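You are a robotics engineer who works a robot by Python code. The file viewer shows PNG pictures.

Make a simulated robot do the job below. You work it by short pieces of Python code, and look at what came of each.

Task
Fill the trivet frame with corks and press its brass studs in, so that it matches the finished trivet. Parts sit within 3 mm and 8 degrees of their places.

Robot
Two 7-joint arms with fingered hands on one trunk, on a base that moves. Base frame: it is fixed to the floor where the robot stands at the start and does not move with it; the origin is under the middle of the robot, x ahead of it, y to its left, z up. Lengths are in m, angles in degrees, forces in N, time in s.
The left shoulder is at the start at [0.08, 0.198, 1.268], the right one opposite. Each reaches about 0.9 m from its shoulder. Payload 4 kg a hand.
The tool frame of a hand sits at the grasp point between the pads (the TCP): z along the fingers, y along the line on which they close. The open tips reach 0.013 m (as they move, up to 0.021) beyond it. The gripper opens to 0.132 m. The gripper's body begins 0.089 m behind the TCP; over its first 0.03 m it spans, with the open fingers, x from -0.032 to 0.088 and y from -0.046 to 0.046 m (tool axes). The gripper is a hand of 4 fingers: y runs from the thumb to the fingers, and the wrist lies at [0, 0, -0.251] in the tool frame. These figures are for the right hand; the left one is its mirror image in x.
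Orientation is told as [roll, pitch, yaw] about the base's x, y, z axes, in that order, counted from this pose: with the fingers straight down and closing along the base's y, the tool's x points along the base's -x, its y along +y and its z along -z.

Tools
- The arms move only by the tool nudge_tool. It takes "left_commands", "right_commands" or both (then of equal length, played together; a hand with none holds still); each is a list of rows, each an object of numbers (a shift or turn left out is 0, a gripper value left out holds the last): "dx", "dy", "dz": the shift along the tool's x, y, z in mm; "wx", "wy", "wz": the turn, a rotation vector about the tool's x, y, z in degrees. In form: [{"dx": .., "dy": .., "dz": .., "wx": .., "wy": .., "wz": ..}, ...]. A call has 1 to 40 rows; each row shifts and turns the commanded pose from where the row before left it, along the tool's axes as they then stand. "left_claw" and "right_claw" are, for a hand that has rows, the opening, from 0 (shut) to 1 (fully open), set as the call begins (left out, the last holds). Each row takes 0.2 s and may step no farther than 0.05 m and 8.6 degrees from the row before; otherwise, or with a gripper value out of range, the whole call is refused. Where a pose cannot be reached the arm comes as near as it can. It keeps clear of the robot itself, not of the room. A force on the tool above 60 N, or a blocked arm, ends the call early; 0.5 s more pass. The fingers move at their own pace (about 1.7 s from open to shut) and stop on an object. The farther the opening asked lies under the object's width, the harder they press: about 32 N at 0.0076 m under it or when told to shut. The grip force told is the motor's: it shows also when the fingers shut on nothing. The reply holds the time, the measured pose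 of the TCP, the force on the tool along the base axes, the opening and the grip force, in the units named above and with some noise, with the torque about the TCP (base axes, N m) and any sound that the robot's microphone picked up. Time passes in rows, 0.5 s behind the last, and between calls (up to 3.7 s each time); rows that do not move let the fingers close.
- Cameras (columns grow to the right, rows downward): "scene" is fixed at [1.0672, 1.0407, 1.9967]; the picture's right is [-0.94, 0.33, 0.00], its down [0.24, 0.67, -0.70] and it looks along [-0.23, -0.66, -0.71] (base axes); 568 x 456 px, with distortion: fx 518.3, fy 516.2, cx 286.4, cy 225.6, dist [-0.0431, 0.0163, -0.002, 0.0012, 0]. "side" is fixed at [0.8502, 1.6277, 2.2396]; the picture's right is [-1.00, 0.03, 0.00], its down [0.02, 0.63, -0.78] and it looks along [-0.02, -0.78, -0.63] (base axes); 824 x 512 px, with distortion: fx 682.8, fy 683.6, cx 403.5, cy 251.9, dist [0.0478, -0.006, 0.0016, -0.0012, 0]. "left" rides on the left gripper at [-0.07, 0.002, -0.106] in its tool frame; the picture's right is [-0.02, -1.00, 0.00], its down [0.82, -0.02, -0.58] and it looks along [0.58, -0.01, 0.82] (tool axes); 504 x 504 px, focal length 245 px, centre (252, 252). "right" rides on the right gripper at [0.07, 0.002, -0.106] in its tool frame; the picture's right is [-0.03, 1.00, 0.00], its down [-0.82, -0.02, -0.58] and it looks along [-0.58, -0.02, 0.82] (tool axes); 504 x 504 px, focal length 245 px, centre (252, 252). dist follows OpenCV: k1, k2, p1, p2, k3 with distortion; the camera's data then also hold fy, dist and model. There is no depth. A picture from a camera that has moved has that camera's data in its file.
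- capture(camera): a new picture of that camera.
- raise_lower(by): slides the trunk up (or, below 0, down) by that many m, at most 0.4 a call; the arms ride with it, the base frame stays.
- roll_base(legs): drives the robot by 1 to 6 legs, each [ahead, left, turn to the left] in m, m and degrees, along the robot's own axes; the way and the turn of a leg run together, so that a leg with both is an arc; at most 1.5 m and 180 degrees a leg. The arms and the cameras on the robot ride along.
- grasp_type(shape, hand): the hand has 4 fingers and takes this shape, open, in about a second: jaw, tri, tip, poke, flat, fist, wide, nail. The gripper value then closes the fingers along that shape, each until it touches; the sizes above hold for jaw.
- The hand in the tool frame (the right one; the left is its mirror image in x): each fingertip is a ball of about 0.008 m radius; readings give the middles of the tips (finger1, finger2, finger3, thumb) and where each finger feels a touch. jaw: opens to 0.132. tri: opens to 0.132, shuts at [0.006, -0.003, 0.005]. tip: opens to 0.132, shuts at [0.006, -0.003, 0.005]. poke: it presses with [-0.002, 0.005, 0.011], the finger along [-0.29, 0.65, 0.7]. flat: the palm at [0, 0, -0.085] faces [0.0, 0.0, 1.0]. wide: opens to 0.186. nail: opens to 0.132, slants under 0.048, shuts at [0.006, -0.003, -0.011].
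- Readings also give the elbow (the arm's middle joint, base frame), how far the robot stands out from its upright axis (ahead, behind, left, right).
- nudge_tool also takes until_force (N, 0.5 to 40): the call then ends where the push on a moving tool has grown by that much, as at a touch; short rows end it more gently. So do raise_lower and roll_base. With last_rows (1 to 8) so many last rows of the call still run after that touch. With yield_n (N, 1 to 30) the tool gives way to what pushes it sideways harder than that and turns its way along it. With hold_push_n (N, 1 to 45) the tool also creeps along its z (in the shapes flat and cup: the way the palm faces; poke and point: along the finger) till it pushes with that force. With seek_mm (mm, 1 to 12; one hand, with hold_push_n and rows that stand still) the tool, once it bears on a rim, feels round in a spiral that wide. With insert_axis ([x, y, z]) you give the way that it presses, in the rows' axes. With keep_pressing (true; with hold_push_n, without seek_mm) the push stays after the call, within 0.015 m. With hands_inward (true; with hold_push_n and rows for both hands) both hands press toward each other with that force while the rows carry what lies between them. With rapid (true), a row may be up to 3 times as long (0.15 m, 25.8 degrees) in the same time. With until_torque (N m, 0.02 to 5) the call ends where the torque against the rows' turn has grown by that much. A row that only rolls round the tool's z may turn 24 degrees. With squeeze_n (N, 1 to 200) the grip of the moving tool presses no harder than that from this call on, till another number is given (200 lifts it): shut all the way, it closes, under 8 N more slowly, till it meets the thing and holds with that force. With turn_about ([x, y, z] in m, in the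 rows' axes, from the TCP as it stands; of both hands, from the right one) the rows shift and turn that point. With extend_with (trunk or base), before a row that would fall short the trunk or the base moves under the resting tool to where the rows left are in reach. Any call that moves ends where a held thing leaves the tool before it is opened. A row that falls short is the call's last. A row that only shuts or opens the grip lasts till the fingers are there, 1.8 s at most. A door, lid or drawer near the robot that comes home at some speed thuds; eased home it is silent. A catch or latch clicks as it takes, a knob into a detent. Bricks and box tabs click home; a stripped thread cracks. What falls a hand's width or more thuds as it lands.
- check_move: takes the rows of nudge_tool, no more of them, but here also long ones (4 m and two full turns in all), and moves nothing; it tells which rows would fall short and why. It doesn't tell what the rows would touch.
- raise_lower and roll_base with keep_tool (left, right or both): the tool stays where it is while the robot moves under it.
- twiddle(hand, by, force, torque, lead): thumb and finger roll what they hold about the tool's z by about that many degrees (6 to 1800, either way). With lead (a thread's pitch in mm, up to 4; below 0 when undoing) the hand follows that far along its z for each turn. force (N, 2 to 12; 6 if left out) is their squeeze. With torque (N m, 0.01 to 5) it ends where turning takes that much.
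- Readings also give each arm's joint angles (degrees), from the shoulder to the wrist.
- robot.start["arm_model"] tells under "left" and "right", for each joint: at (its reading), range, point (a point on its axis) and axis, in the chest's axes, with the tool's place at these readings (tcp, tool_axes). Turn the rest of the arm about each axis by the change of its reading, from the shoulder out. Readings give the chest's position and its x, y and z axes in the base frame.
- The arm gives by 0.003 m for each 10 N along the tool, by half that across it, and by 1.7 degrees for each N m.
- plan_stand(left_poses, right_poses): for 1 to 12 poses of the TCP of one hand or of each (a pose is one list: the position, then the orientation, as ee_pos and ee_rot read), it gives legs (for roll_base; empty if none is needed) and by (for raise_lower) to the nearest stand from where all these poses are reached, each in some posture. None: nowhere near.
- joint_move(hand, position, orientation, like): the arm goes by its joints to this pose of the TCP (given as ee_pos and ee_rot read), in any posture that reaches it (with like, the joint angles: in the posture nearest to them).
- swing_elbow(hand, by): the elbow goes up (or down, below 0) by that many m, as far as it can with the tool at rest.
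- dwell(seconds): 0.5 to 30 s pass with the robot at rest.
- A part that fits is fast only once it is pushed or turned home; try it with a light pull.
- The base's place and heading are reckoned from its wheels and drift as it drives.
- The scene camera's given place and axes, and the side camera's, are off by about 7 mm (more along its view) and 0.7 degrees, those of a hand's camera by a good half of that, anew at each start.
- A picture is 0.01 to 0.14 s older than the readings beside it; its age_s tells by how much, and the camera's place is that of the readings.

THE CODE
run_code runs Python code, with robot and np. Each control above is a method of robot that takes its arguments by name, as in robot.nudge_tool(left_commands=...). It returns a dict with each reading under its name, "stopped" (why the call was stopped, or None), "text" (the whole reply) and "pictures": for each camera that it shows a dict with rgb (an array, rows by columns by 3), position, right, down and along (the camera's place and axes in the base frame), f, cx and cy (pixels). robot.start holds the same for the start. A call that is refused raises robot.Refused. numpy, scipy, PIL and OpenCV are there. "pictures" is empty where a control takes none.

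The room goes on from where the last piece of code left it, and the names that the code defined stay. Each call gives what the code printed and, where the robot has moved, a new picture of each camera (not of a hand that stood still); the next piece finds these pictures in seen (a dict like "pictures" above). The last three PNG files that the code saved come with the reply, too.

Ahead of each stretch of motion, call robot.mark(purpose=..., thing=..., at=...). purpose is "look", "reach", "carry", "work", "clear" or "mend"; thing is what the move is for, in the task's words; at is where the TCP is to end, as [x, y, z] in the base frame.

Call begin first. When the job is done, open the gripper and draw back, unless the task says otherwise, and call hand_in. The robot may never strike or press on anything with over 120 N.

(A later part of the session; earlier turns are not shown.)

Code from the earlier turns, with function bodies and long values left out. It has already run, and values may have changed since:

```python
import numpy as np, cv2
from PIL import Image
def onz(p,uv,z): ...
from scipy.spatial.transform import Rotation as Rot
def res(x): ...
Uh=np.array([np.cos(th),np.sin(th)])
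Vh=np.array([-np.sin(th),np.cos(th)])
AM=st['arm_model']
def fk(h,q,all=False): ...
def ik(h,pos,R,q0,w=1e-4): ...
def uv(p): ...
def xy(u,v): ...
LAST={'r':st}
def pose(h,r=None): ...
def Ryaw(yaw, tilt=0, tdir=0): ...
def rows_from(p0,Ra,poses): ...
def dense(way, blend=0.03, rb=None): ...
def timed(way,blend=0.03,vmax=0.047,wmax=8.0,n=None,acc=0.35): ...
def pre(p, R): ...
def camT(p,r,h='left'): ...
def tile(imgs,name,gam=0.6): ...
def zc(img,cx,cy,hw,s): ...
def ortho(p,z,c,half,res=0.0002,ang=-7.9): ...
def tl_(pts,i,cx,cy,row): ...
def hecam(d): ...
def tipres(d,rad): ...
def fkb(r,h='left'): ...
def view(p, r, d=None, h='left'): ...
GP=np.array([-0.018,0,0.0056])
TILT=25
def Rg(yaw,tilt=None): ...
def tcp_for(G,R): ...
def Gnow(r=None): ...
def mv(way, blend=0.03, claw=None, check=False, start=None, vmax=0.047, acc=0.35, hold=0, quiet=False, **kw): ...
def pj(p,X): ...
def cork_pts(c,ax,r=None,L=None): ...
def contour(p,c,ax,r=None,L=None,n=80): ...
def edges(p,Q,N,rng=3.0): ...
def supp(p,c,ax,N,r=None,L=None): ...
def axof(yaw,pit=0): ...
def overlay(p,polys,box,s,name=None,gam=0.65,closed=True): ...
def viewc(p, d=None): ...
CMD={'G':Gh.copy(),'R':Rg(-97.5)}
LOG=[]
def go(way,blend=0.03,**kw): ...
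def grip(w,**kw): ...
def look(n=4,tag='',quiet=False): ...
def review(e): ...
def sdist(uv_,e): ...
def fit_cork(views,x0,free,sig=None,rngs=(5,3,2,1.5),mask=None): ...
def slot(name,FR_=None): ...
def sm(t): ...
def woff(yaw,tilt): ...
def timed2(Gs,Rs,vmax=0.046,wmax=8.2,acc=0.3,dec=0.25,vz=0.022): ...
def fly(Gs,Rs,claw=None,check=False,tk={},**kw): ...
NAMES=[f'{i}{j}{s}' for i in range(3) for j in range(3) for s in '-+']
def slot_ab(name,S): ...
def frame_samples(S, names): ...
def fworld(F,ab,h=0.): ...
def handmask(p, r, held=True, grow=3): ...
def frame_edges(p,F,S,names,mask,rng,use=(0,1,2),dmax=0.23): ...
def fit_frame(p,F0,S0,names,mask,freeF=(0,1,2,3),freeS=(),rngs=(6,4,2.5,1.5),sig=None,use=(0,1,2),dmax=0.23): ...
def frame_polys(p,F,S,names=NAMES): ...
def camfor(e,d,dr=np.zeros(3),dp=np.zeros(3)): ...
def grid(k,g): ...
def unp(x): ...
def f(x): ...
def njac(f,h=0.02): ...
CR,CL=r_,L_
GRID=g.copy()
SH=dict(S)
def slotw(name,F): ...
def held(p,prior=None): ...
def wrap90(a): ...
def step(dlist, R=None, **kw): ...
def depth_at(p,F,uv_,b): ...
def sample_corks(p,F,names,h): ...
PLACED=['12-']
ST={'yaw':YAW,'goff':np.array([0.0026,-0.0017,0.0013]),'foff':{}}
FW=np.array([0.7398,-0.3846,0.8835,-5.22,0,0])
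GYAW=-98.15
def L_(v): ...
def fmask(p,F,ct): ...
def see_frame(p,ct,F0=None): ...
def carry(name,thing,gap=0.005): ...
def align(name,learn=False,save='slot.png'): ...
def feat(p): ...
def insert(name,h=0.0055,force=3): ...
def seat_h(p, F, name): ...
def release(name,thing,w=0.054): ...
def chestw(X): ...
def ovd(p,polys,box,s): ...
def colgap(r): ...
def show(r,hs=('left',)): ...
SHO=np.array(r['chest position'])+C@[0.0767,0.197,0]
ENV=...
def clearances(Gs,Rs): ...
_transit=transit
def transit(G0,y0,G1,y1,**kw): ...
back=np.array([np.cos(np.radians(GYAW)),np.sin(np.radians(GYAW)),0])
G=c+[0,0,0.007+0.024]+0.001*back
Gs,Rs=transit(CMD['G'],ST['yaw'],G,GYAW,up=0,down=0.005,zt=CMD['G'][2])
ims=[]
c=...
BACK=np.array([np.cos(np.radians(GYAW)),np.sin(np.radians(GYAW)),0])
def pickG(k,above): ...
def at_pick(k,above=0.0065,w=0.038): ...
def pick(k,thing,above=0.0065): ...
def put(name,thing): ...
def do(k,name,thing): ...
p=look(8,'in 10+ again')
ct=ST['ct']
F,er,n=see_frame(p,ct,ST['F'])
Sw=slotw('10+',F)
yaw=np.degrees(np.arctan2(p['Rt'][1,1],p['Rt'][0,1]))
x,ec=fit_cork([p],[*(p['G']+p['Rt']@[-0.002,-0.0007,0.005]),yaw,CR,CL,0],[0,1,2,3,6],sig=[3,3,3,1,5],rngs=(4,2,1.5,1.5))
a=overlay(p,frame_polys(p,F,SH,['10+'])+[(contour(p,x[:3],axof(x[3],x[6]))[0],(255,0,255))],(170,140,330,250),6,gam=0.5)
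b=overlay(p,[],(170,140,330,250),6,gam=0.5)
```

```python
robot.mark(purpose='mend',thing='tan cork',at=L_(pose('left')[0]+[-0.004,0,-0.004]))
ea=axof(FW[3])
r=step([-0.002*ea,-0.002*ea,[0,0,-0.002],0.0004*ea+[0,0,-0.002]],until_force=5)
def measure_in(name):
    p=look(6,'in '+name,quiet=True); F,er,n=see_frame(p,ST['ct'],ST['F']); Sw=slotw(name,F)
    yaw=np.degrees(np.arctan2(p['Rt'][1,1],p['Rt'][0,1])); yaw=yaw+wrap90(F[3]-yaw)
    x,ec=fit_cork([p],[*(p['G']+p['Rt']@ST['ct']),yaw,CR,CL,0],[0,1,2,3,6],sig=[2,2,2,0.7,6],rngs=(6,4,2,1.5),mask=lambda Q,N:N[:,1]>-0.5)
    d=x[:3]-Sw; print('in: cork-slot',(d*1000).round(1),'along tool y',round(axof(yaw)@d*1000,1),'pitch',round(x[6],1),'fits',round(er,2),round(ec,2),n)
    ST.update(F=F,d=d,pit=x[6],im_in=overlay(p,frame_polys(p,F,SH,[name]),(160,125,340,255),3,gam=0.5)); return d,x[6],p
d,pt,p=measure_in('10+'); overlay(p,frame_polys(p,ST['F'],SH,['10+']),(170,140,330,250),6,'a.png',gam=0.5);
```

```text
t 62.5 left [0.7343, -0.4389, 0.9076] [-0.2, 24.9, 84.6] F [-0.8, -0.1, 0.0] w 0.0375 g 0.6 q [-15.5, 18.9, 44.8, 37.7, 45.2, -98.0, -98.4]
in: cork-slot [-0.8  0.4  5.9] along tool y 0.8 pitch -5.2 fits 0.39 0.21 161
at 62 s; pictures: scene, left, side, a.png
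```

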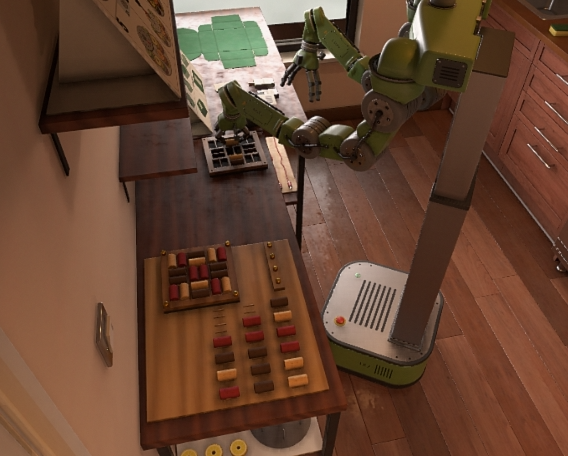

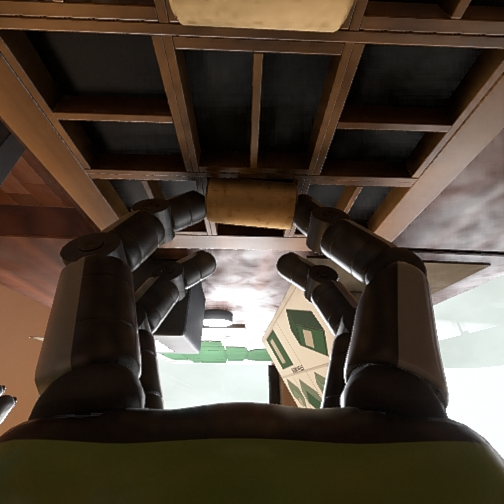

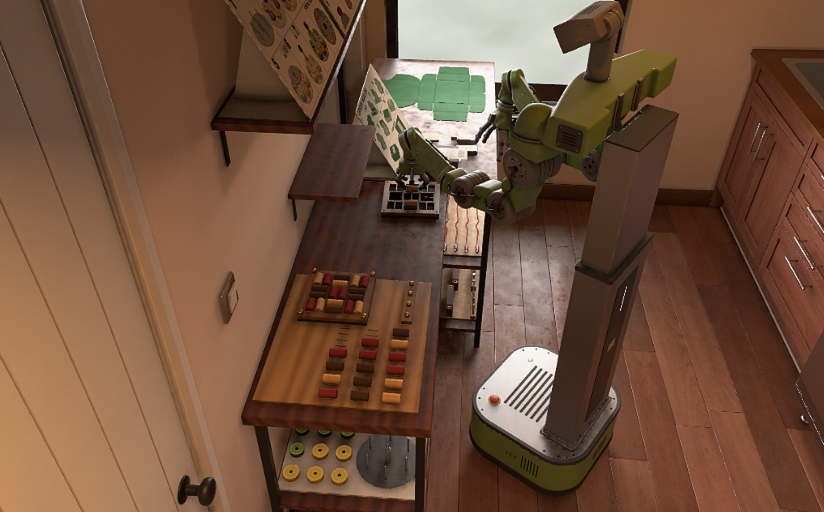

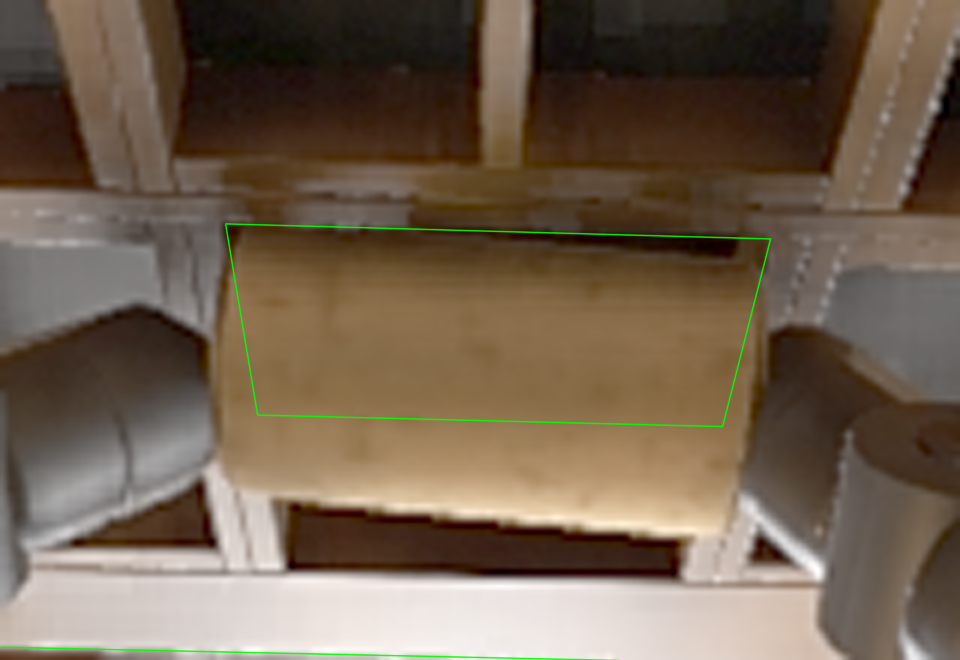

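```python
h,pt=release('10+','tan cork')
assert abs(h-0.9)<1.2 and abs(pt)<2
ST['roll']=0.
def rollR(yaw,roll):
    # roll > 0 lowers the finger on the tool's +y side
    R=Rg(yaw); y=R[:,1]; ax=np.cross([0,0,1.],y); return Rot.from_rotvec(ax/np.linalg.norm(ax)*np.radians(roll)).as_matrix()
def with_roll(Rs,y0,r0,y1,r1):
    n=len(Rs); out=[]
    for i,R in enumerate(Rs):
        s=i/(n-1); ro=r0*(1-sm((s-0.01)/0.2))+r1*sm((s-0.7)/0.29); ax=np.cross([0,0,1.],R[:,1])
        out.append(Rot.from_rotvec(ax/np.linalg.norm(ax)*np.radians(ro)).as_matrix()@R)
    return np.array(out)
def held(p,prior=None):
    y=p['Rt'][:,1]; yaw=np.degrees(np.arctan2(y[1],y[0])); pit=np.degrees(np.arcsin(y[2])); c0=p['G']+p['Rt']@prior
    x,er=fit_cork([p],[*c0,yaw,CR,CL,pit],[0,1,2,3],sig=[2,2,2,2],rngs=(4,2,1.5,1.5)); return x,er,p['Rt'].T@(x[:3]-p['G'])
def pick(k,thing,above=0.0065):
    G=pickG(k,above); robot.mark(purpose='reach',thing=thing,at=L_(tcp_for(G,Rg(GYAW))))
    Gs,Rs=transit(CMD['G'],ST['yaw'],G,GYAW,up=0.016,down=0.02); Rs=with_roll(Rs,ST['yaw'],ST['roll'],GYAW,0)
    fly(Gs,Rs,claw=0.056/0.132); ST['yaw']=GYAW; ST['roll']=0.
    at_pick(k,above)
ST['foff'][-275]=np.array([0.0008,0.0003,0.0008])
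def carry(name,thing,gap=0.007,roll=5.):
    a,b,ha,hb=slot_ab(name,SH); key=-185 if hb>ha else -275; yaw=key+(FW[3]+5)-0.05
    y=Rg(yaw)[:,1]; low=np.r_[Vh,0] if key==-185 else -np.r_[Uh,0]; roll*=np.sign(y@low); ST['low']=y*np.sign(y@low)
    R=rollR(yaw,roll)@Rg(yaw); off=ST['foff'].setdefault(key,ST['foff'][-275].copy())
    G=slotw(name,FW)+[0,0,CR+gap]-R@ST['ct']+off-0.0005*ST['low']
    robot.mark(purpose='carry',thing=thing,at=L_(tcp_for(G-[0,0,gap+0.0055],R)))
    Gs,Rs=transit(CMD['G'],ST['yaw'],G,yaw,up=0.016,down=0.010); Rs=with_roll(Rs,ST['yaw'],0,yaw,roll); print('with roll',np.round(clearances(Gs,Rs),3))
    r=fly(Gs,Rs); ST.update(yaw=yaw,key=key,gap=gap,roll=roll)
    return align(name,True)
def align(name,learn=False,save='slot.png'):
    p=look(6,'over '+name,quiet=True); xc,ec,ct=held(p,ST['ct']); F,er,n=see_frame(p,ct); Sw=slotw(name,F)
    d=xc[:3]-Sw; dy=wrap90(F[3]-xc[3])
    print('frame',F.round(4),round(er,2),n,'| in hand',(ct*1000).round(1),round(ec,2),'| cork-slot',(d*1000).round(1),'toward low end',round(ST['low']@d*1000,1),'dyaw',round(dy,2))
    ST.update(d=d,dy=dy,F=F,ok=(er<0.5 and ec<0.6 and n>25),ct=ct)
    if learn and ST['ok']: ST['foff'][ST['key']]-=0.35*(d-[0,0,CR+ST['gap']]+0.0005*ST['low'])
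    overlay(p,frame_polys(p,F,SH,[n for n in NAMES if n not in PLACED])+[(contour(p,xc[:3],axof(xc[3],xc[6]))[0],(255,0,255))],(0,20,504,300),2,save,gam=0.55)
    return p
DIP=[(15.2,-0.5),(12.4,-0.3),(11.0,1.1),(9.8,2.0),(8.0,1.6),(6.5,1.0)]
def insert(name,dip=DIP,force=5):
    P_=[ST['d']]+[np.array([0,0,h*1e-3])+ST['low']*c*1e-3 for h,c in dip]
    r=step(np.diff(P_,axis=0),until_force=force); d,pt,p=measure_in(name); return r,d
def put(name,thing):
    ST['ct']=0.5*ST['ct']+0.5*np.array([-0.0025,ST['ct'][1],0.0062])
    carry(name,thing); d=ST['d']
    if not ST['ok'] or np.hypot(d[0],d[1])>0.0045 or abs(ST['dy'])>3 or d[2]<CR+0.003: raise RuntimeError('check the alignment')
    r,d=insert(name)
    if r['stopped'] or d[2]>0.0088 or abs(ST['pit'])>8.5: raise RuntimeError('check the insertion')
    h,pt=release(name,thing)
    if abs(h-0.9)>1.2 or abs(pt)>2: raise RuntimeError('check the seat')
do('C1','10-','brown cork')
```

```text
t 63.8 left [0.7343, -0.439, 0.9077] [-0.2, 24.9, 84.6] F [1.2, -0.1, 0.6] w 0.0528 g 0.1 q [-15.5, 18.9, 44.8, 37.7, 45.2, -98.0, -98.4]
10+ seat height mm 1.1 pitch 0.2 fits 0.37 0.15 169
path: mid 0.785 shelf gap 0.017 least radius 0.344
Traceback (most recent call last):
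  File "code45", line 52, in <module>
    do('C1','10-','brown cork')
    ~~^^^^^^^^^^^^^^^^^^^^^^^^^
  File "code42", line 30, in do
    def do(k,name,thing): pick(k,thing); put(name,thing)
                          ~~~~^^^^^^^^^
  File "code45", line 19, in pick
    Gs,Rs=transit(CMD['G'],ST['yaw'],G,GYAW,up=0.016,down=0.02); Rs=with_roll(Rs,ST['yaw'],ST['roll'],GYAW,0)
          ~~~~~~~^^^^^^^^^^^^^^^^^^^^^^^^^^^^^^^^^^^^^^^^^^^^^^
  File "code41", line 19, in transit
    if best[2]<0.022 or best[3]<0.348: raise RuntimeError('tight path')
                                       ^^^^^^^^^^^^^^^^^^^^^^^^^^^^^^^^
RuntimeError: tight path
at 64 s; pictures: scene, left, side, seat.png
```

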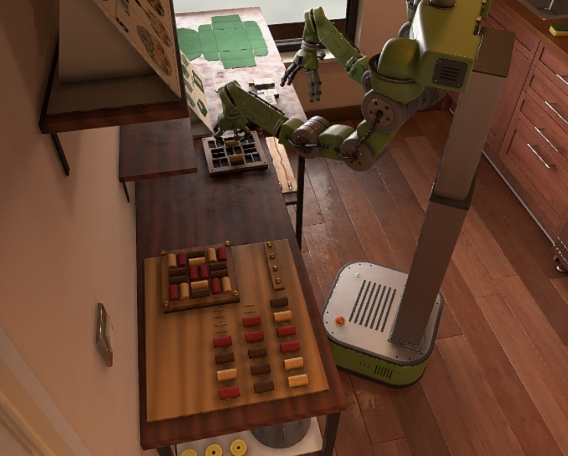

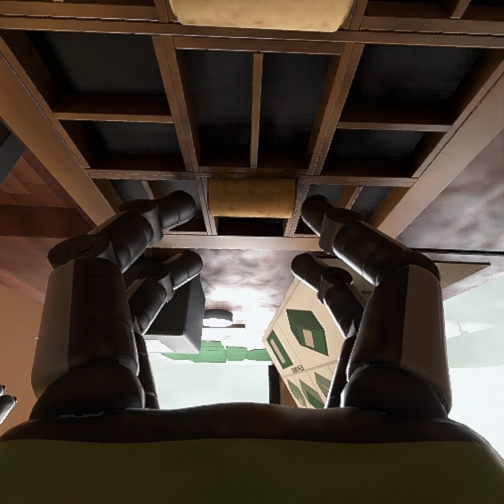

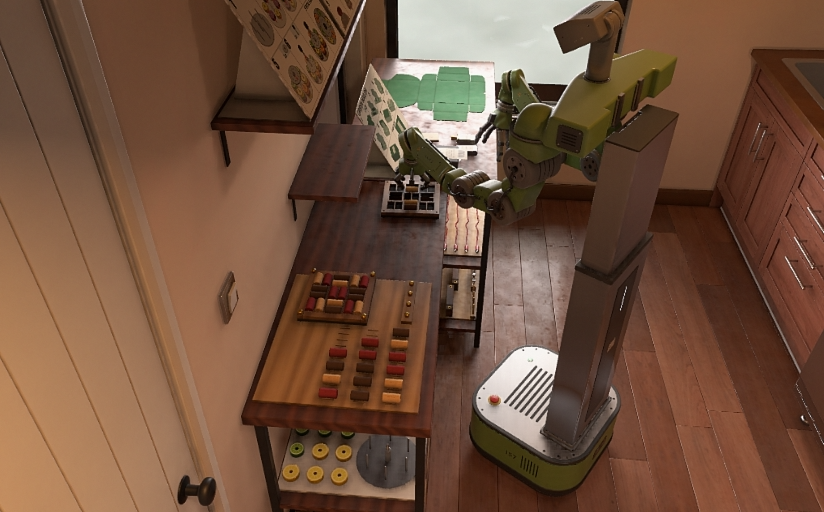

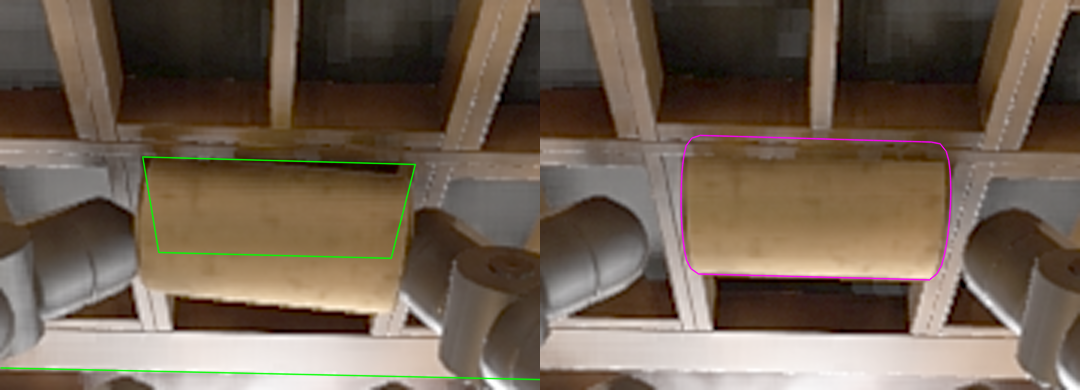

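```python
from scipy.interpolate import CubicSpline
def _transit2(G0,y0,G1,y1,u1,u2,t0=TILT,t1=TILT,zt=0.945,up=0.018,down=0.0,n=240):
    s=np.linspace(0,1,n); yaw=y0+(y1-y0)*s; tl=t0+(t1-t0)*s
    A=uv(G0+woff(y0,t0)); B=uv(G1+woff(y1,t1)); K=sorted([tuple(A[::-1]),tuple(B[::-1]),(0.15,u1),(-0.01,u2)]); cs=CubicSpline([k[0] for k in K],[k[1] for k in K],bc_type='natural')
    v=A[1]+(B[1]-A[1])*s; Wp=cs(v)[:,None]*Uh+v[:,None]*Vh
    Rs=[Rg(y,t) for y,t in zip(yaw,tl)]; w0=np.array([0,0,-0.251])-GP
    Gs=np.array([np.r_[w-(R@w0)[:2],0] for w,R in zip(Wp,Rs)])
    L=np.r_[0,np.cumsum(np.linalg.norm(np.diff(Gs,axis=0),axis=1))]; za,zb=G0[2]+up,G1[2]+down
    q=lambda d,l: np.sqrt(1-(1-np.clip(d/l,0,1))**2)
    Gs[:,2]=zt-(zt-za)*(1-q(L,0.05))-(zt-zb)*(1-q(L[-1]-L,0.06)); Gs=list(Gs)
    if up>0: Gs=[np.array(G0,float)]+Gs; Rs=[Rs[0]]+Rs
    if down>0: Gs=Gs+[np.array(G1,float)]; Rs=Rs+[Rs[-1]]
    return np.array(Gs),np.array(Rs),np.linalg.norm(np.diff(Wp,axis=0),axis=1).sum()
def transit(G0,y0,G1,y1,**kw):
    best=None; rend=min(np.linalg.norm((G+woff(y,TILT)-SHO)[:2]) for G,y in((G0,y0),(G1,y1))); rq=min(0.368,rend)
    for u1 in np.arange(0.785,0.86,0.01):
        for u2 in np.arange(0.75,0.82,0.01):
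            Gs,Rs,ln=_transit2(G0,y0,G1,y1,u1,u2,n=75,**kw); sh,rm=clearances(Gs,Rs); sc=min(sh-0.038,0)+min(rm-rq,0)-0.15*ln
            if best is None or sc>best[0]: best=(sc,u1,u2,sh,rm)
    print('path: via %.3f %.3f shelf gap %.3f least radius %.3f'%best[1:])
    if best[3]<0.025 or best[4]<min(0.352,rend-0.003): raise RuntimeError('tight path')
    return _transit2(G0,y0,G1,y1,best[1],best[2],**kw)[:2]
do('C1','10-','brown cork')
```

```text
path: via 0.785 0.760 shelf gap 0.040 least radius 0.348
t 70.3 left [0.8026, 0.2925, 0.8994] [-0.1, 25.0, -98.2] F [0.2, -0.1, -0.7] w 0.0549 g 0.0 q [54.3, -36.9, 80.2, 62.2, 16.2, -117.6, 14.1]
pick error mm [-0.8  0.6  1.3] yaw -8.1 fit 0.19
t 71.6 left [0.8026, 0.2925, 0.8994] [-0.2, 25.0, -98.1] F [0.5, -1.2, -0.7] w 0.035 g 8.0 q [54.3, -36.9, 80.2, 62.2, 16.2, -117.6, 14.1]
touch [[-0.0182, 0.0224, 0.0049], None, None, [-0.0185, -0.0219, 0.004]]
in hand [-0.3  0.3  6.4] world [ 0.6  2.4 -6. ] 0.34
path: via 0.785 0.760 shelf gap 0.040 least radius 0.348
with roll [0.04  0.348]
t 73.4 STOPPED stopped in row 7 (left hand): the held thing left the tool; the commanded pose is now the measured one left [0.8364, 0.2392, 0.959] [-0.2, 24.8, -112.5] F [-0.8, -0.5, -1.2] w 0.0365 g 0.2 q [46.5, -37.3, 87.5, 63.1, 21.6, -125.1, 9.6]
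  !! stopped in row 7 (left hand): the held thing left the tool; the commanded pose is now the measured one
Traceback (most recent call last):
  File "code42", line 30, in do
    def do(k,name,thing): pick(k,thing); put(name,thing)
                                         ~~~^^^^^^^^^^^^
  File "code45", line 46, in put
    carry(name,thing); d=ST['d']
    ~~~~~^^^^^^^^^^^^
  File "code45", line 30, in carry
    r=fly(Gs,Rs); ST.update(yaw=yaw,key=key,gap=gap,roll=roll)
  File "code24", line 48, in fly
    if r['stopped']: raise RuntimeError(r['stopped'])
                     ^^^^^^^^^^^^^^^^^^^^^^^^^^^^^^^^
RuntimeError: stopped in row 7 (left hand): the held thing left the tool; the commanded pose is now the measured one
at 73 s; pictures: scene, left, side
```

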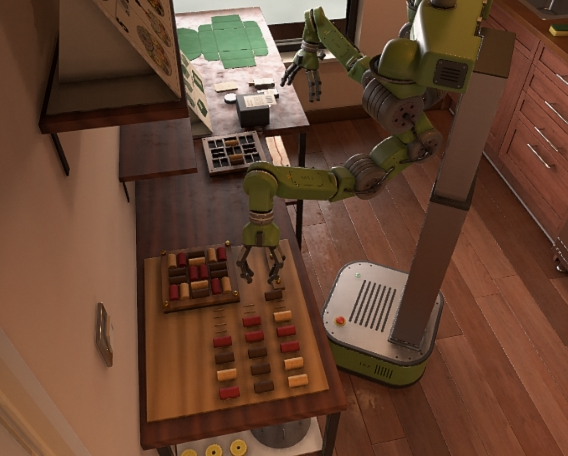

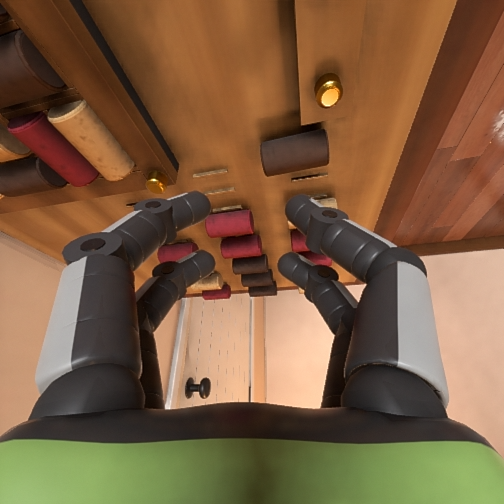

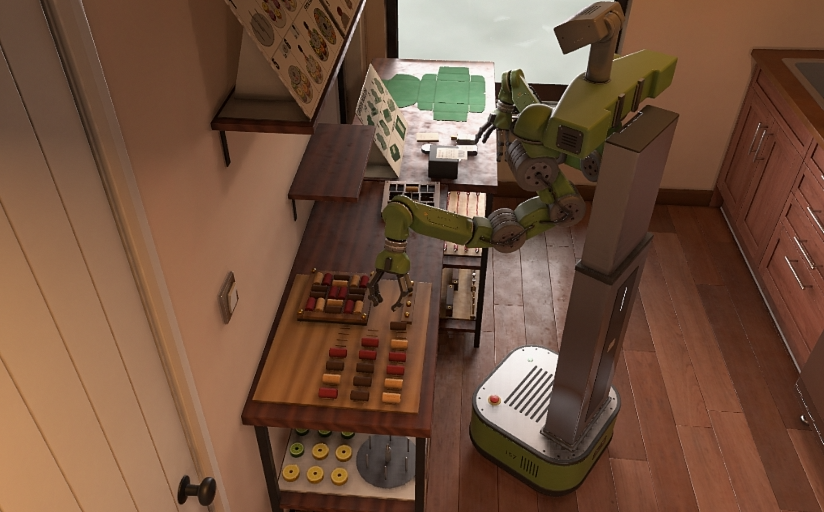

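```python
print(LAST['r']['text'][:900])
CMD['G']=Gnow(); CMD['R']=pose('left')[1]; ST['yaw']=-112.5; ST['roll']=0.
p=look(6,'fallen'); c0=onz(p,[(295,151)],0.8804)[0]; e=onz(p,[(262,155),(328,147)],0.8804); y0=np.degrees(np.arctan2(*(e[0]-e[1])[[1,0]]))
x,er=fit_cork([p],[*c0,y0,CR,CL,0],[0,1,2,3],sig=[5,5,1.5,8],rngs=(6,4,2,1.5)); print(c0,y0,x.round(4),er,uv(x),grid('C1',GRID))
XF=x.copy(); overlay(p,[contour(p,x[:3],axof(x[3]))[0]],(200,40,400,240),5,'a.png');
```

```text
time: 73.4
left_ee_pos: [0.8364, 0.2392, 0.959]
left_ee_rot: [-0.2, 24.8, -112.5]
left_ft_force: [-0.8, -0.5, -1.2]
left_moment: [0.01, 0.01, 0.01]
left_width: 0.0365
left_gripper_force: 0.2
left_shape: tip
left_fingertips: [[-0.0187, 0.0273, 0.0057], [0.0183, 0.0267, 0.005], [0.0184, -0.0259, 0.0063], [-0.0182, -0.0276, 0.0044]]
left_joint angles: [46.5, -37.3, 87.5, 63.1, 21.6, -125.1, 9.6]
left_elbow: [0.5004, 0.116, 1.0985]
right_ee_pos: [0.447, -0.5205, 0.99]
right_ee_rot: [0.0, -15.2, 25.3]
right_ft_force: [0.4, -0.2, -0.1]
right_moment: [-0.01, -0.01, -0.01]
right_width: 0.132
right_gripper_force: 0.0
right_shape: jaw
right_fingertips: [[0.0175, 0.0741, 0.0048], [-0.0172, 0.0737, 0.0053], [-0.0184, -0.0745, 0.0052], [0.018, -0.0744, 0.0051]]
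right_joint angles: [20.6, -15.8, 83.7, 50.3, 128.8, 157.3, -57.5]
right_elbow: [0.2499, -0.2993, 1.1204]
left joints allow a turn about the 
fallen G [0.831  0.2263 0.9464] read-cmd [0. 0. 0.] [0. 0. 0.]
[0.80674279 0.25331742 0.8804    ] -12.09603126373007 [ 0.8079  0.2534  0.8822 -5.917   0.012   0.0441  0.    ] 0.1896659113101471 [0.77399017 0.3432697 ] [0.80074255 0.28171626 0.88040764]
at 73 s; pictures: a.png
```

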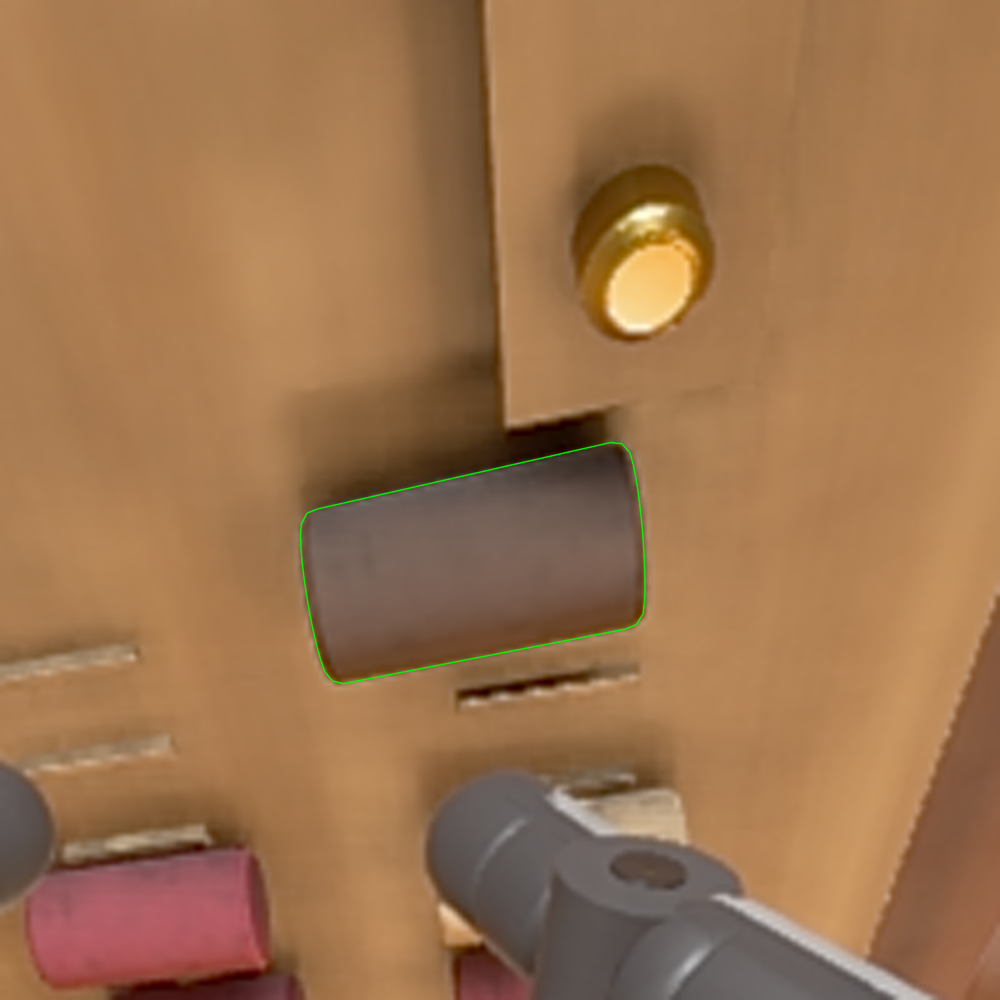

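```python
def jac7(q):
    p,R,J=fk('left',q,True); m=AM['left']; Rr=np.eye(3); cols=[]
    for i in range(7):
        a=np.array(m['axis'][i]); a=a/np.linalg.norm(a); aw=Rr@a; cols.append(np.r_[np.cross(aw,p-J[i]),aw]); Rr=Rr@Rot.from_rotvec(a*np.radians(q[i]-m['at'][i])).as_matrix()
    return np.array(cols).T,p,R
def gapq(q): return colgap({'left_joint angles':q})
def simulate(r,Gs,Rs,step_=3):
    q=np.array(r['left_joint angles'],float); C=np.array(r['chest axes']).T; p0,Rq=fk('left',q); T0=tcp_for(Gs[0],Rs[0]); out=[q.copy()]
    for G,R in list(zip(Gs,Rs))[::step_]+[(Gs[-1],Rs[-1])]:
        pt=p0+C.T@(tcp_for(G,R)-T0); Rt=C.T@R@Rs[0].T@C@Rq
        for it in range(2):
            J,p,Rr=jac7(q); e=np.r_[pt-p,Rot.from_matrix(Rt@Rr.T).as_rotvec()]; q=q+np.degrees(J.T@np.linalg.solve(J@J.T+1e-6*np.eye(6),e))
        out.append(q.copy())
    return np.array(out)
E={e['tag']:e for e in LOG}
def cmp(a,b,Gs,Rs):
    Q=simulate(E[a]['r'],Gs,Rs); print(a,'->',b,'\n  sim ',Q[-1].round(1),'least gap %.3f'%min(gapq(q) for q in Q),'\n  real',E[b]['r']['left_joint angles'],E[a]['r']['chest position'][2],E[b]['r']['chest position'][2])
cmp('gripped B1','hover 12-',*_transit(E['gripped B1']['cmdG'],-97.8,E['hover 12-']['cmdG'],-275.3))
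cmp('rel 12-','at A1',*_transit(E['rel 12-']['cmdG'],-275.5,E['at A1']['cmdG'],GYAW,up=0.016,down=0.02))
cmp('held A1','over 12+',*_transit(E['held A1']['cmdG'],GYAW,E['over 12+']['cmdG'],-275.4,up=0.016,down=0.012))
cmp('held A2','over 10+',*_transit(E['held A2']['cmdG'],GYAW,E['over 10+']['cmdG'],-275.4,mid=(0.8,0.12),up=0.016,down=0.012))
cmp('rel 10+','at C1',*_transit2(E['rel 10+']['cmdG'],-275.4,E['at C1']['cmdG'],GYAW,0.785,0.76,up=0.016,down=0.02)[:2])
print('now',colgap(LAST['r']))
```

```text
gripped B1 -> hover 12- 
  sim  [ -13.6   -2.5   49.1   72.9   59.7 -124.   -81.4] least gap 0.015 
  real [-13.8, -4.8, 52.9, 69.9, 57.4, -121.0, -83.6] 1.309 1.3148
rel 12- -> at A1 
  sim  [  49.4   -6.7   58.5   56.    18.8 -123.8   20.7] least gap 0.012 
  real [49.7, -8.6, 62.6, 52.4, 17.7, -121.1, 19.7] 1.3148 1.3136
held A1 -> over 12+ 
  sim  [ -12.1  -10.5   56.1   68.4   55.8 -116.9  -88.8] least gap 0.005 
  real [-12.1, -12.5, 59.6, 66.4, 54.6, -114.8, -90.1] 1.3136 1.3108
held A2 -> over 10+ 
  sim  [ -15.2   20.2   44.2   38.4   46.3 -100.   -97.3] least gap 0.033 
  real [-15.3, 19.9, 45.6, 37.2, 45.9, -99.7, -97.5] 1.3154 1.3121
rel 10+ -> at C1 
  sim  [  54.6  -36.    79.4   62.6   16.8 -118.5   13.9] least gap 0.005 
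  real [54.3, -36.9, 80.2, 62.2, 16.2, -117.6, 14.1] 1.3121 1.3131
now 0.004308019602076094
at 73 s; pictures: none, as the robot has not moved
```

```python
def transit(G0,y0,G1,y1,**kw):
    best=None
    for u1 in np.arange(0.795,0.87,0.012):
        c=None
        for u2 in np.arange(0.74,0.825,0.006):
            Gs,Rs,ln=_transit2(G0,y0,G1,y1,u1,u2,n=60,**kw); sh,rm=clearances(Gs,Rs)
            if c is None or sh>=0.033: c=(u2,Gs,Rs,sh,ln)
            if sh<0.033: break
        u2,Gs,Rs,sh,ln=c; Q=simulate(LAST['r'],Gs,Rs,2); gp=min(gapq(q) for q in Q)
        sc=min(gp-0.026,0)+min(sh-0.033,0)-0.05*ln
        if best is None or sc>best[0]: best=(sc,u1,u2,sh,gp)
        if gp>=0.026: break
    print('path: via %.3f %.3f shelf gap %.3f column gap %.3f'%best[1:])
    if best[3]<0.025 or best[4]<0.015: raise RuntimeError('tight path')
    return _transit2(G0,y0,G1,y1,best[1],best[2],**kw)[:2]
robot.mark(purpose='mend',thing='brown cork',at=L_(tcp_for(XF[:3]+[0,0,0.005],Rg(-95.9))))
r=robot.swing_elbow(hand='left',by=-0.045); show(r); print(r['left_elbow'],colgap(r))
yw=XF[3]-90; G=np.r_[XF[:2],0.881+0.006]+0.001*axof(yw)+(CMD['G']-Gnow())*0.5
go([(G+[0,0,0.032],Rg(yw)),(G,Rg(yw))],blend=0.02,claw=0.057/0.132,vmax=0.016); ST['yaw']=yw; print(colgap(LAST['r']))
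p=look(4,'at fallen'); x,er=fit_cork([p],XF,[0,1,2,3],sig=[3,3,1.5,2],rngs=(6,4,2,1.5)); print(((x[:3]-p['G'])*1000).round(1),x[3],er)
overlay(p,[contour(p,x[:3],axof(x[3]))[0]],(150,130,350,270),4,'a.png');
```

```text
t 74.2 left [0.8363, 0.239, 0.9585] [-0.3, 24.8, -112.5] F [-0.1, -0.8, 0.2] w 0.0367 g 0.1 q [46.5, -36.2, 86.1, 64.6, 22.6, -126.9, 10.2]
[0.5044, 0.1151, 1.0964] 0.006086933701847333
t 76.3 left [0.8079, 0.2669, 0.899] [-0.1, 24.9, -96.3] F [0.3, -0.6, -0.5] w 0.056 g 0.2 q [49.8, -35.1, 79.1, 62.9, 18.5, -123.4, 22.4]
0.01206655188951617
at fallen G [0.8064 0.253  0.8863] read-cmd [-1.5  0.5 -0.9] [-0.09  0.1  -0.34]
[ 0.5  1.1 -4.2] -6.30145777454714 0.23394722484628971
at 76 s; pictures: scene, left, side, a.png
```

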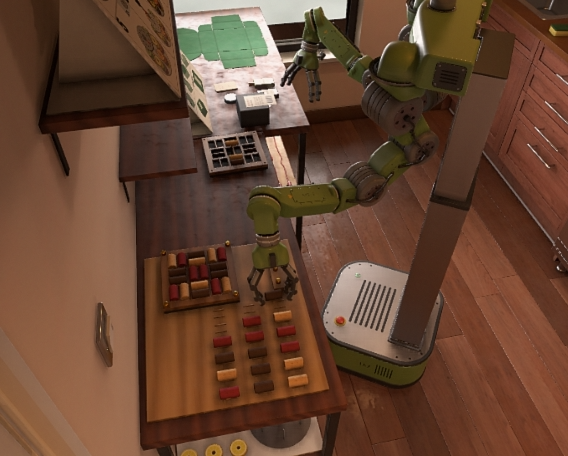

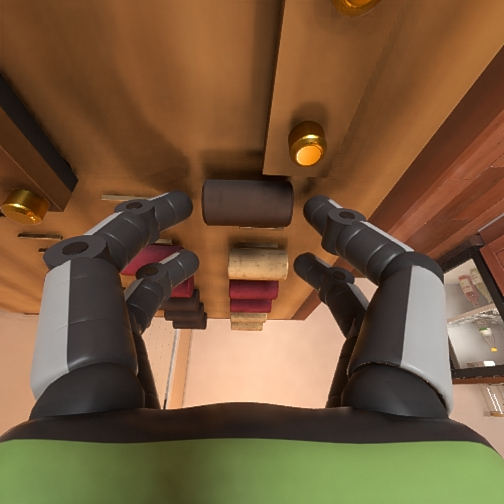

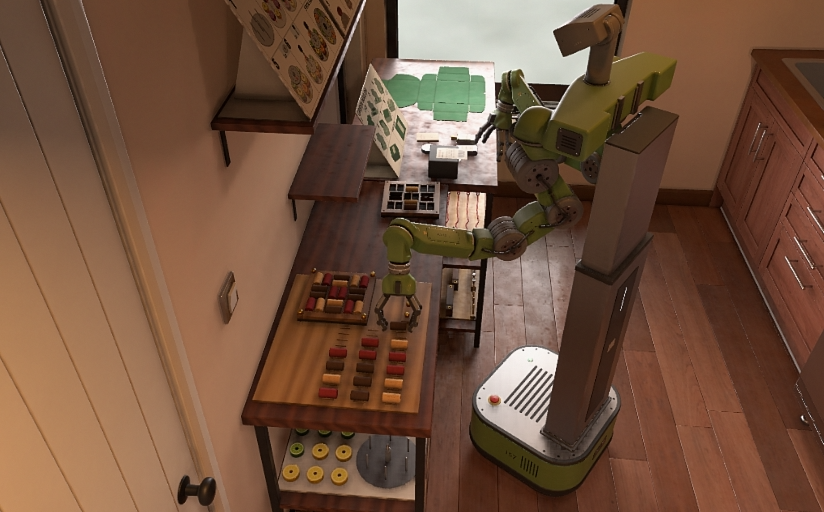

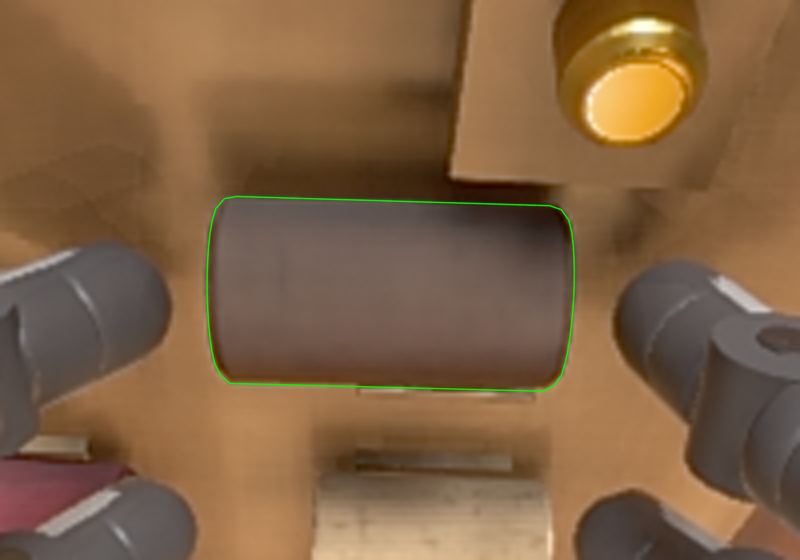

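```python
ct0=p['Rt'].T@(x[:3]-p['G'])
r=grip(0.0,squeeze_n=8); print(r['left_fingertips'],r.get('left_touch'))
p=look(4,'held fallen'); x,er,ct=held(p,ct0); print((ct0*1000).round(1),(ct*1000).round(1),x[3],er); ST['ct']=ct
overlay(p,[contour(p,x[:3],axof(x[3]))[0]],(130,130,370,310),4,'a.png');
```

```text
t 77.6 left [0.8084, 0.267, 0.8988] [-0.1, 24.9, -96.3] F [0.3, 0.1, 0.3] w 0.0357 g 0.0 q [49.8, -35.0, 79.0, 62.9, 18.5, -123.3, 22.3]
[[-0.018, 0.0296, 0.0068], [0.018, 0.0187, 0.0057], [0.0179, -0.0181, 0.0054], [-0.0183, -0.0293, 0.0053]] [[-0.0188, 0.0238, 0.0056], None, None, [-0.0182, -0.0225, 0.0048]]
held fallen G [0.8069 0.2531 0.8861] read-cmd [-1.   0.6 -1.1] [-0.09  0.1  -0.34]
[-0.7  0.4  4.3] [-0.1  0.2  5.4] -6.445007807905331 0.23335306117428445
at 78 s; pictures: scene, left, side, a.png
```

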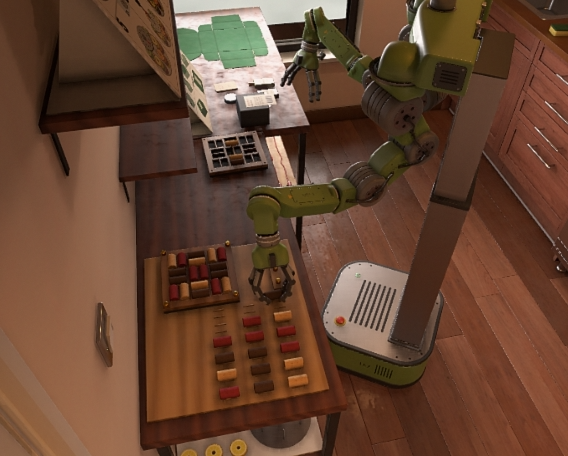

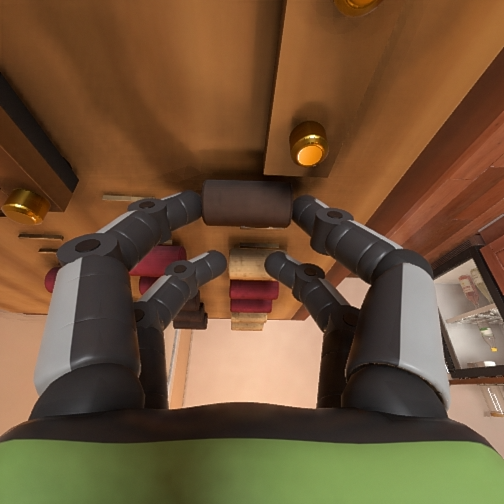

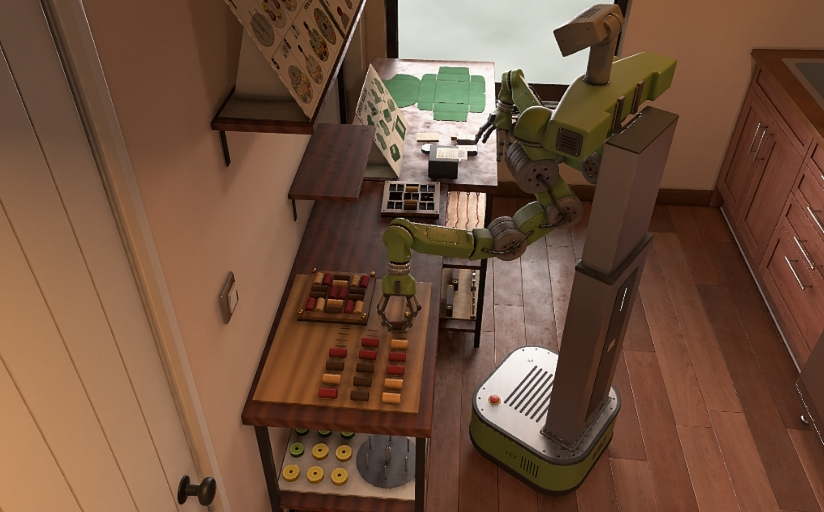

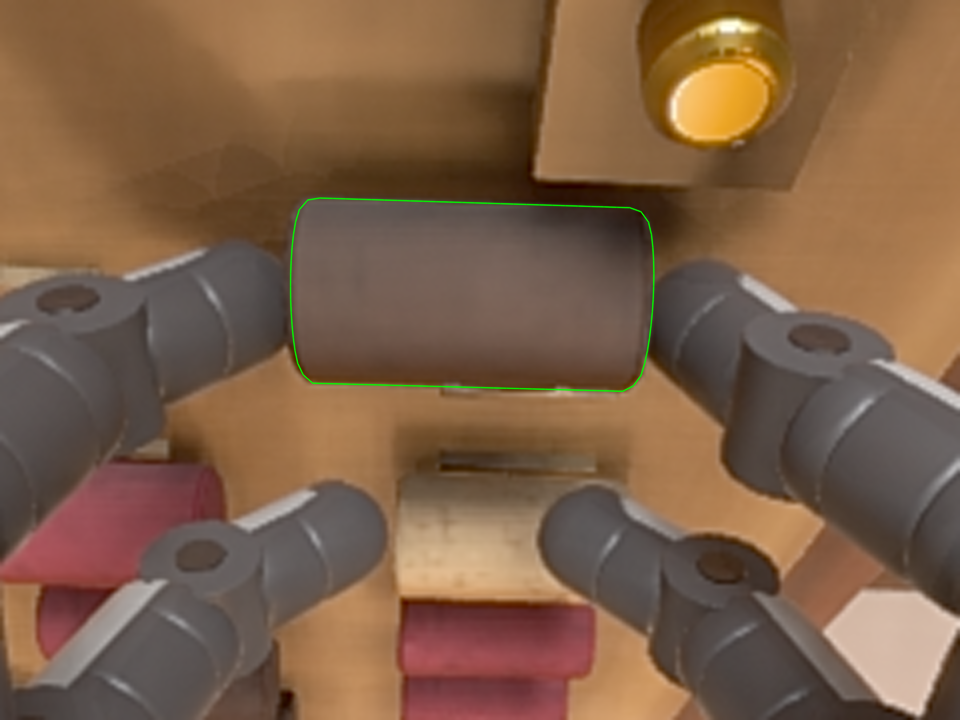

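```python
r=robot.dwell(seconds=0.6); show(r); print(r['left_fingertips'],r.get('left_touch'))
```

```text
t 78.2 left [0.8083, 0.267, 0.8988] [-0.2, 24.9, -96.3] F [-0.1, 0.0, 0.0] w 0.0297 g 0.0 q [49.8, -35.0, 79.0, 62.9, 18.5, -123.3, 22.3]
[[-0.018, 0.0296, 0.0068], [0.0184, 0.009, 0.0046], [0.0178, -0.0076, 0.0048], [-0.0179, -0.0299, 0.0055]] [[-0.019, 0.0221, 0.0054], None, None, None]
at 78 s; pictures: scene, left, side
```

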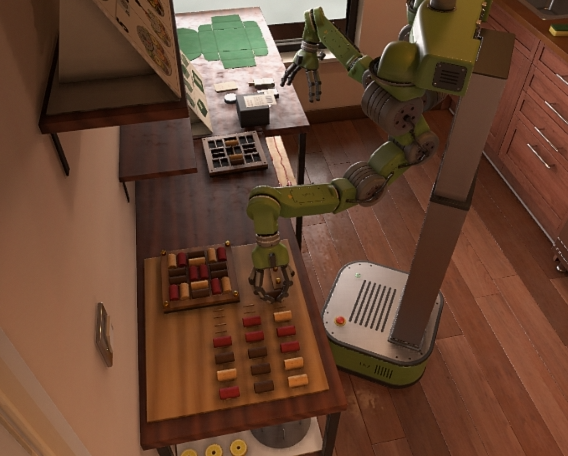

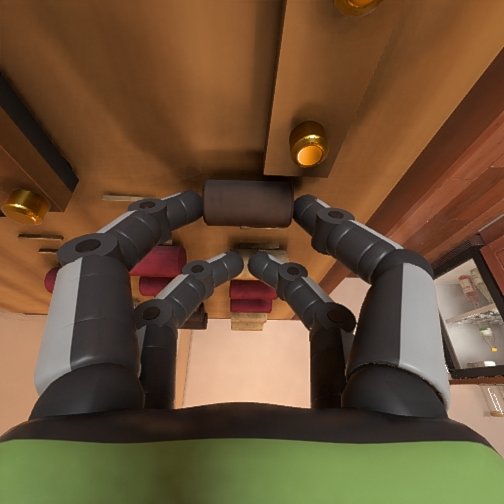

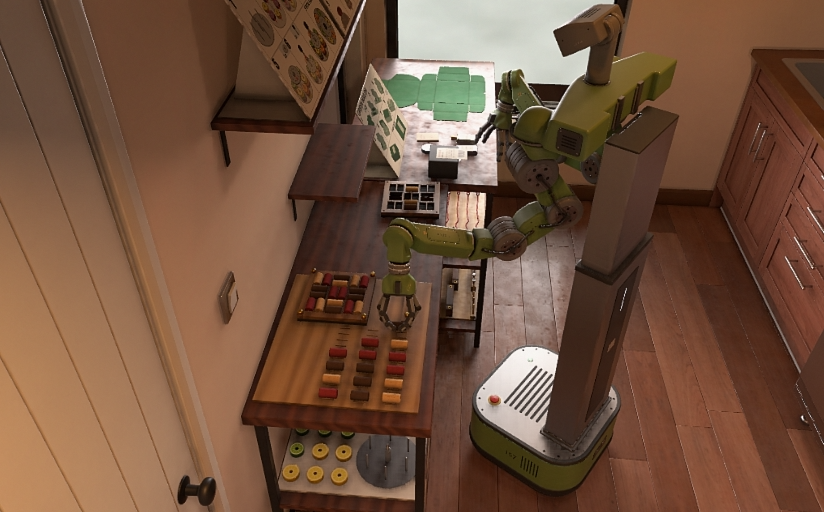

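```python
r=robot.dwell(seconds=0.6); show(r); print(r['left_fingertips'],r.get('left_touch'))
p=look(4,'held fallen 2'); x,er,ct=held(p,ct0); print((ct*1000).round(1),x[3],er)
overlay(p,[contour(p,x[:3],axof(x[3]))[0]],(130,130,370,310),4,'a.png');
```

```text
t 78.8 left [0.8083, 0.267, 0.8987] [-0.2, 24.9, -96.3] F [-0.4, -0.4, -0.1] w 0.0275 g 7.9 q [49.8, -35.0, 79.0, 62.9, 18.5, -123.3, 22.3]
[[-0.0187, 0.0273, 0.0053], [0.0183, 0.006, 0.0038], [0.0186, -0.0052, 0.0034], [-0.0179, -0.0298, 0.0056]] [[-0.0177, 0.0224, 0.0054], None, None, [-0.0184, -0.0241, 0.0048]]
held fallen 2 G [0.8067 0.2531 0.886 ] read-cmd [-1.1  0.6 -1.2] [-0.08  0.19 -0.3 ]
[-0.3 -0.8  4.6] -5.815645440193082 0.2265010229546931
at 79 s; pictures: scene, side, a.png
```

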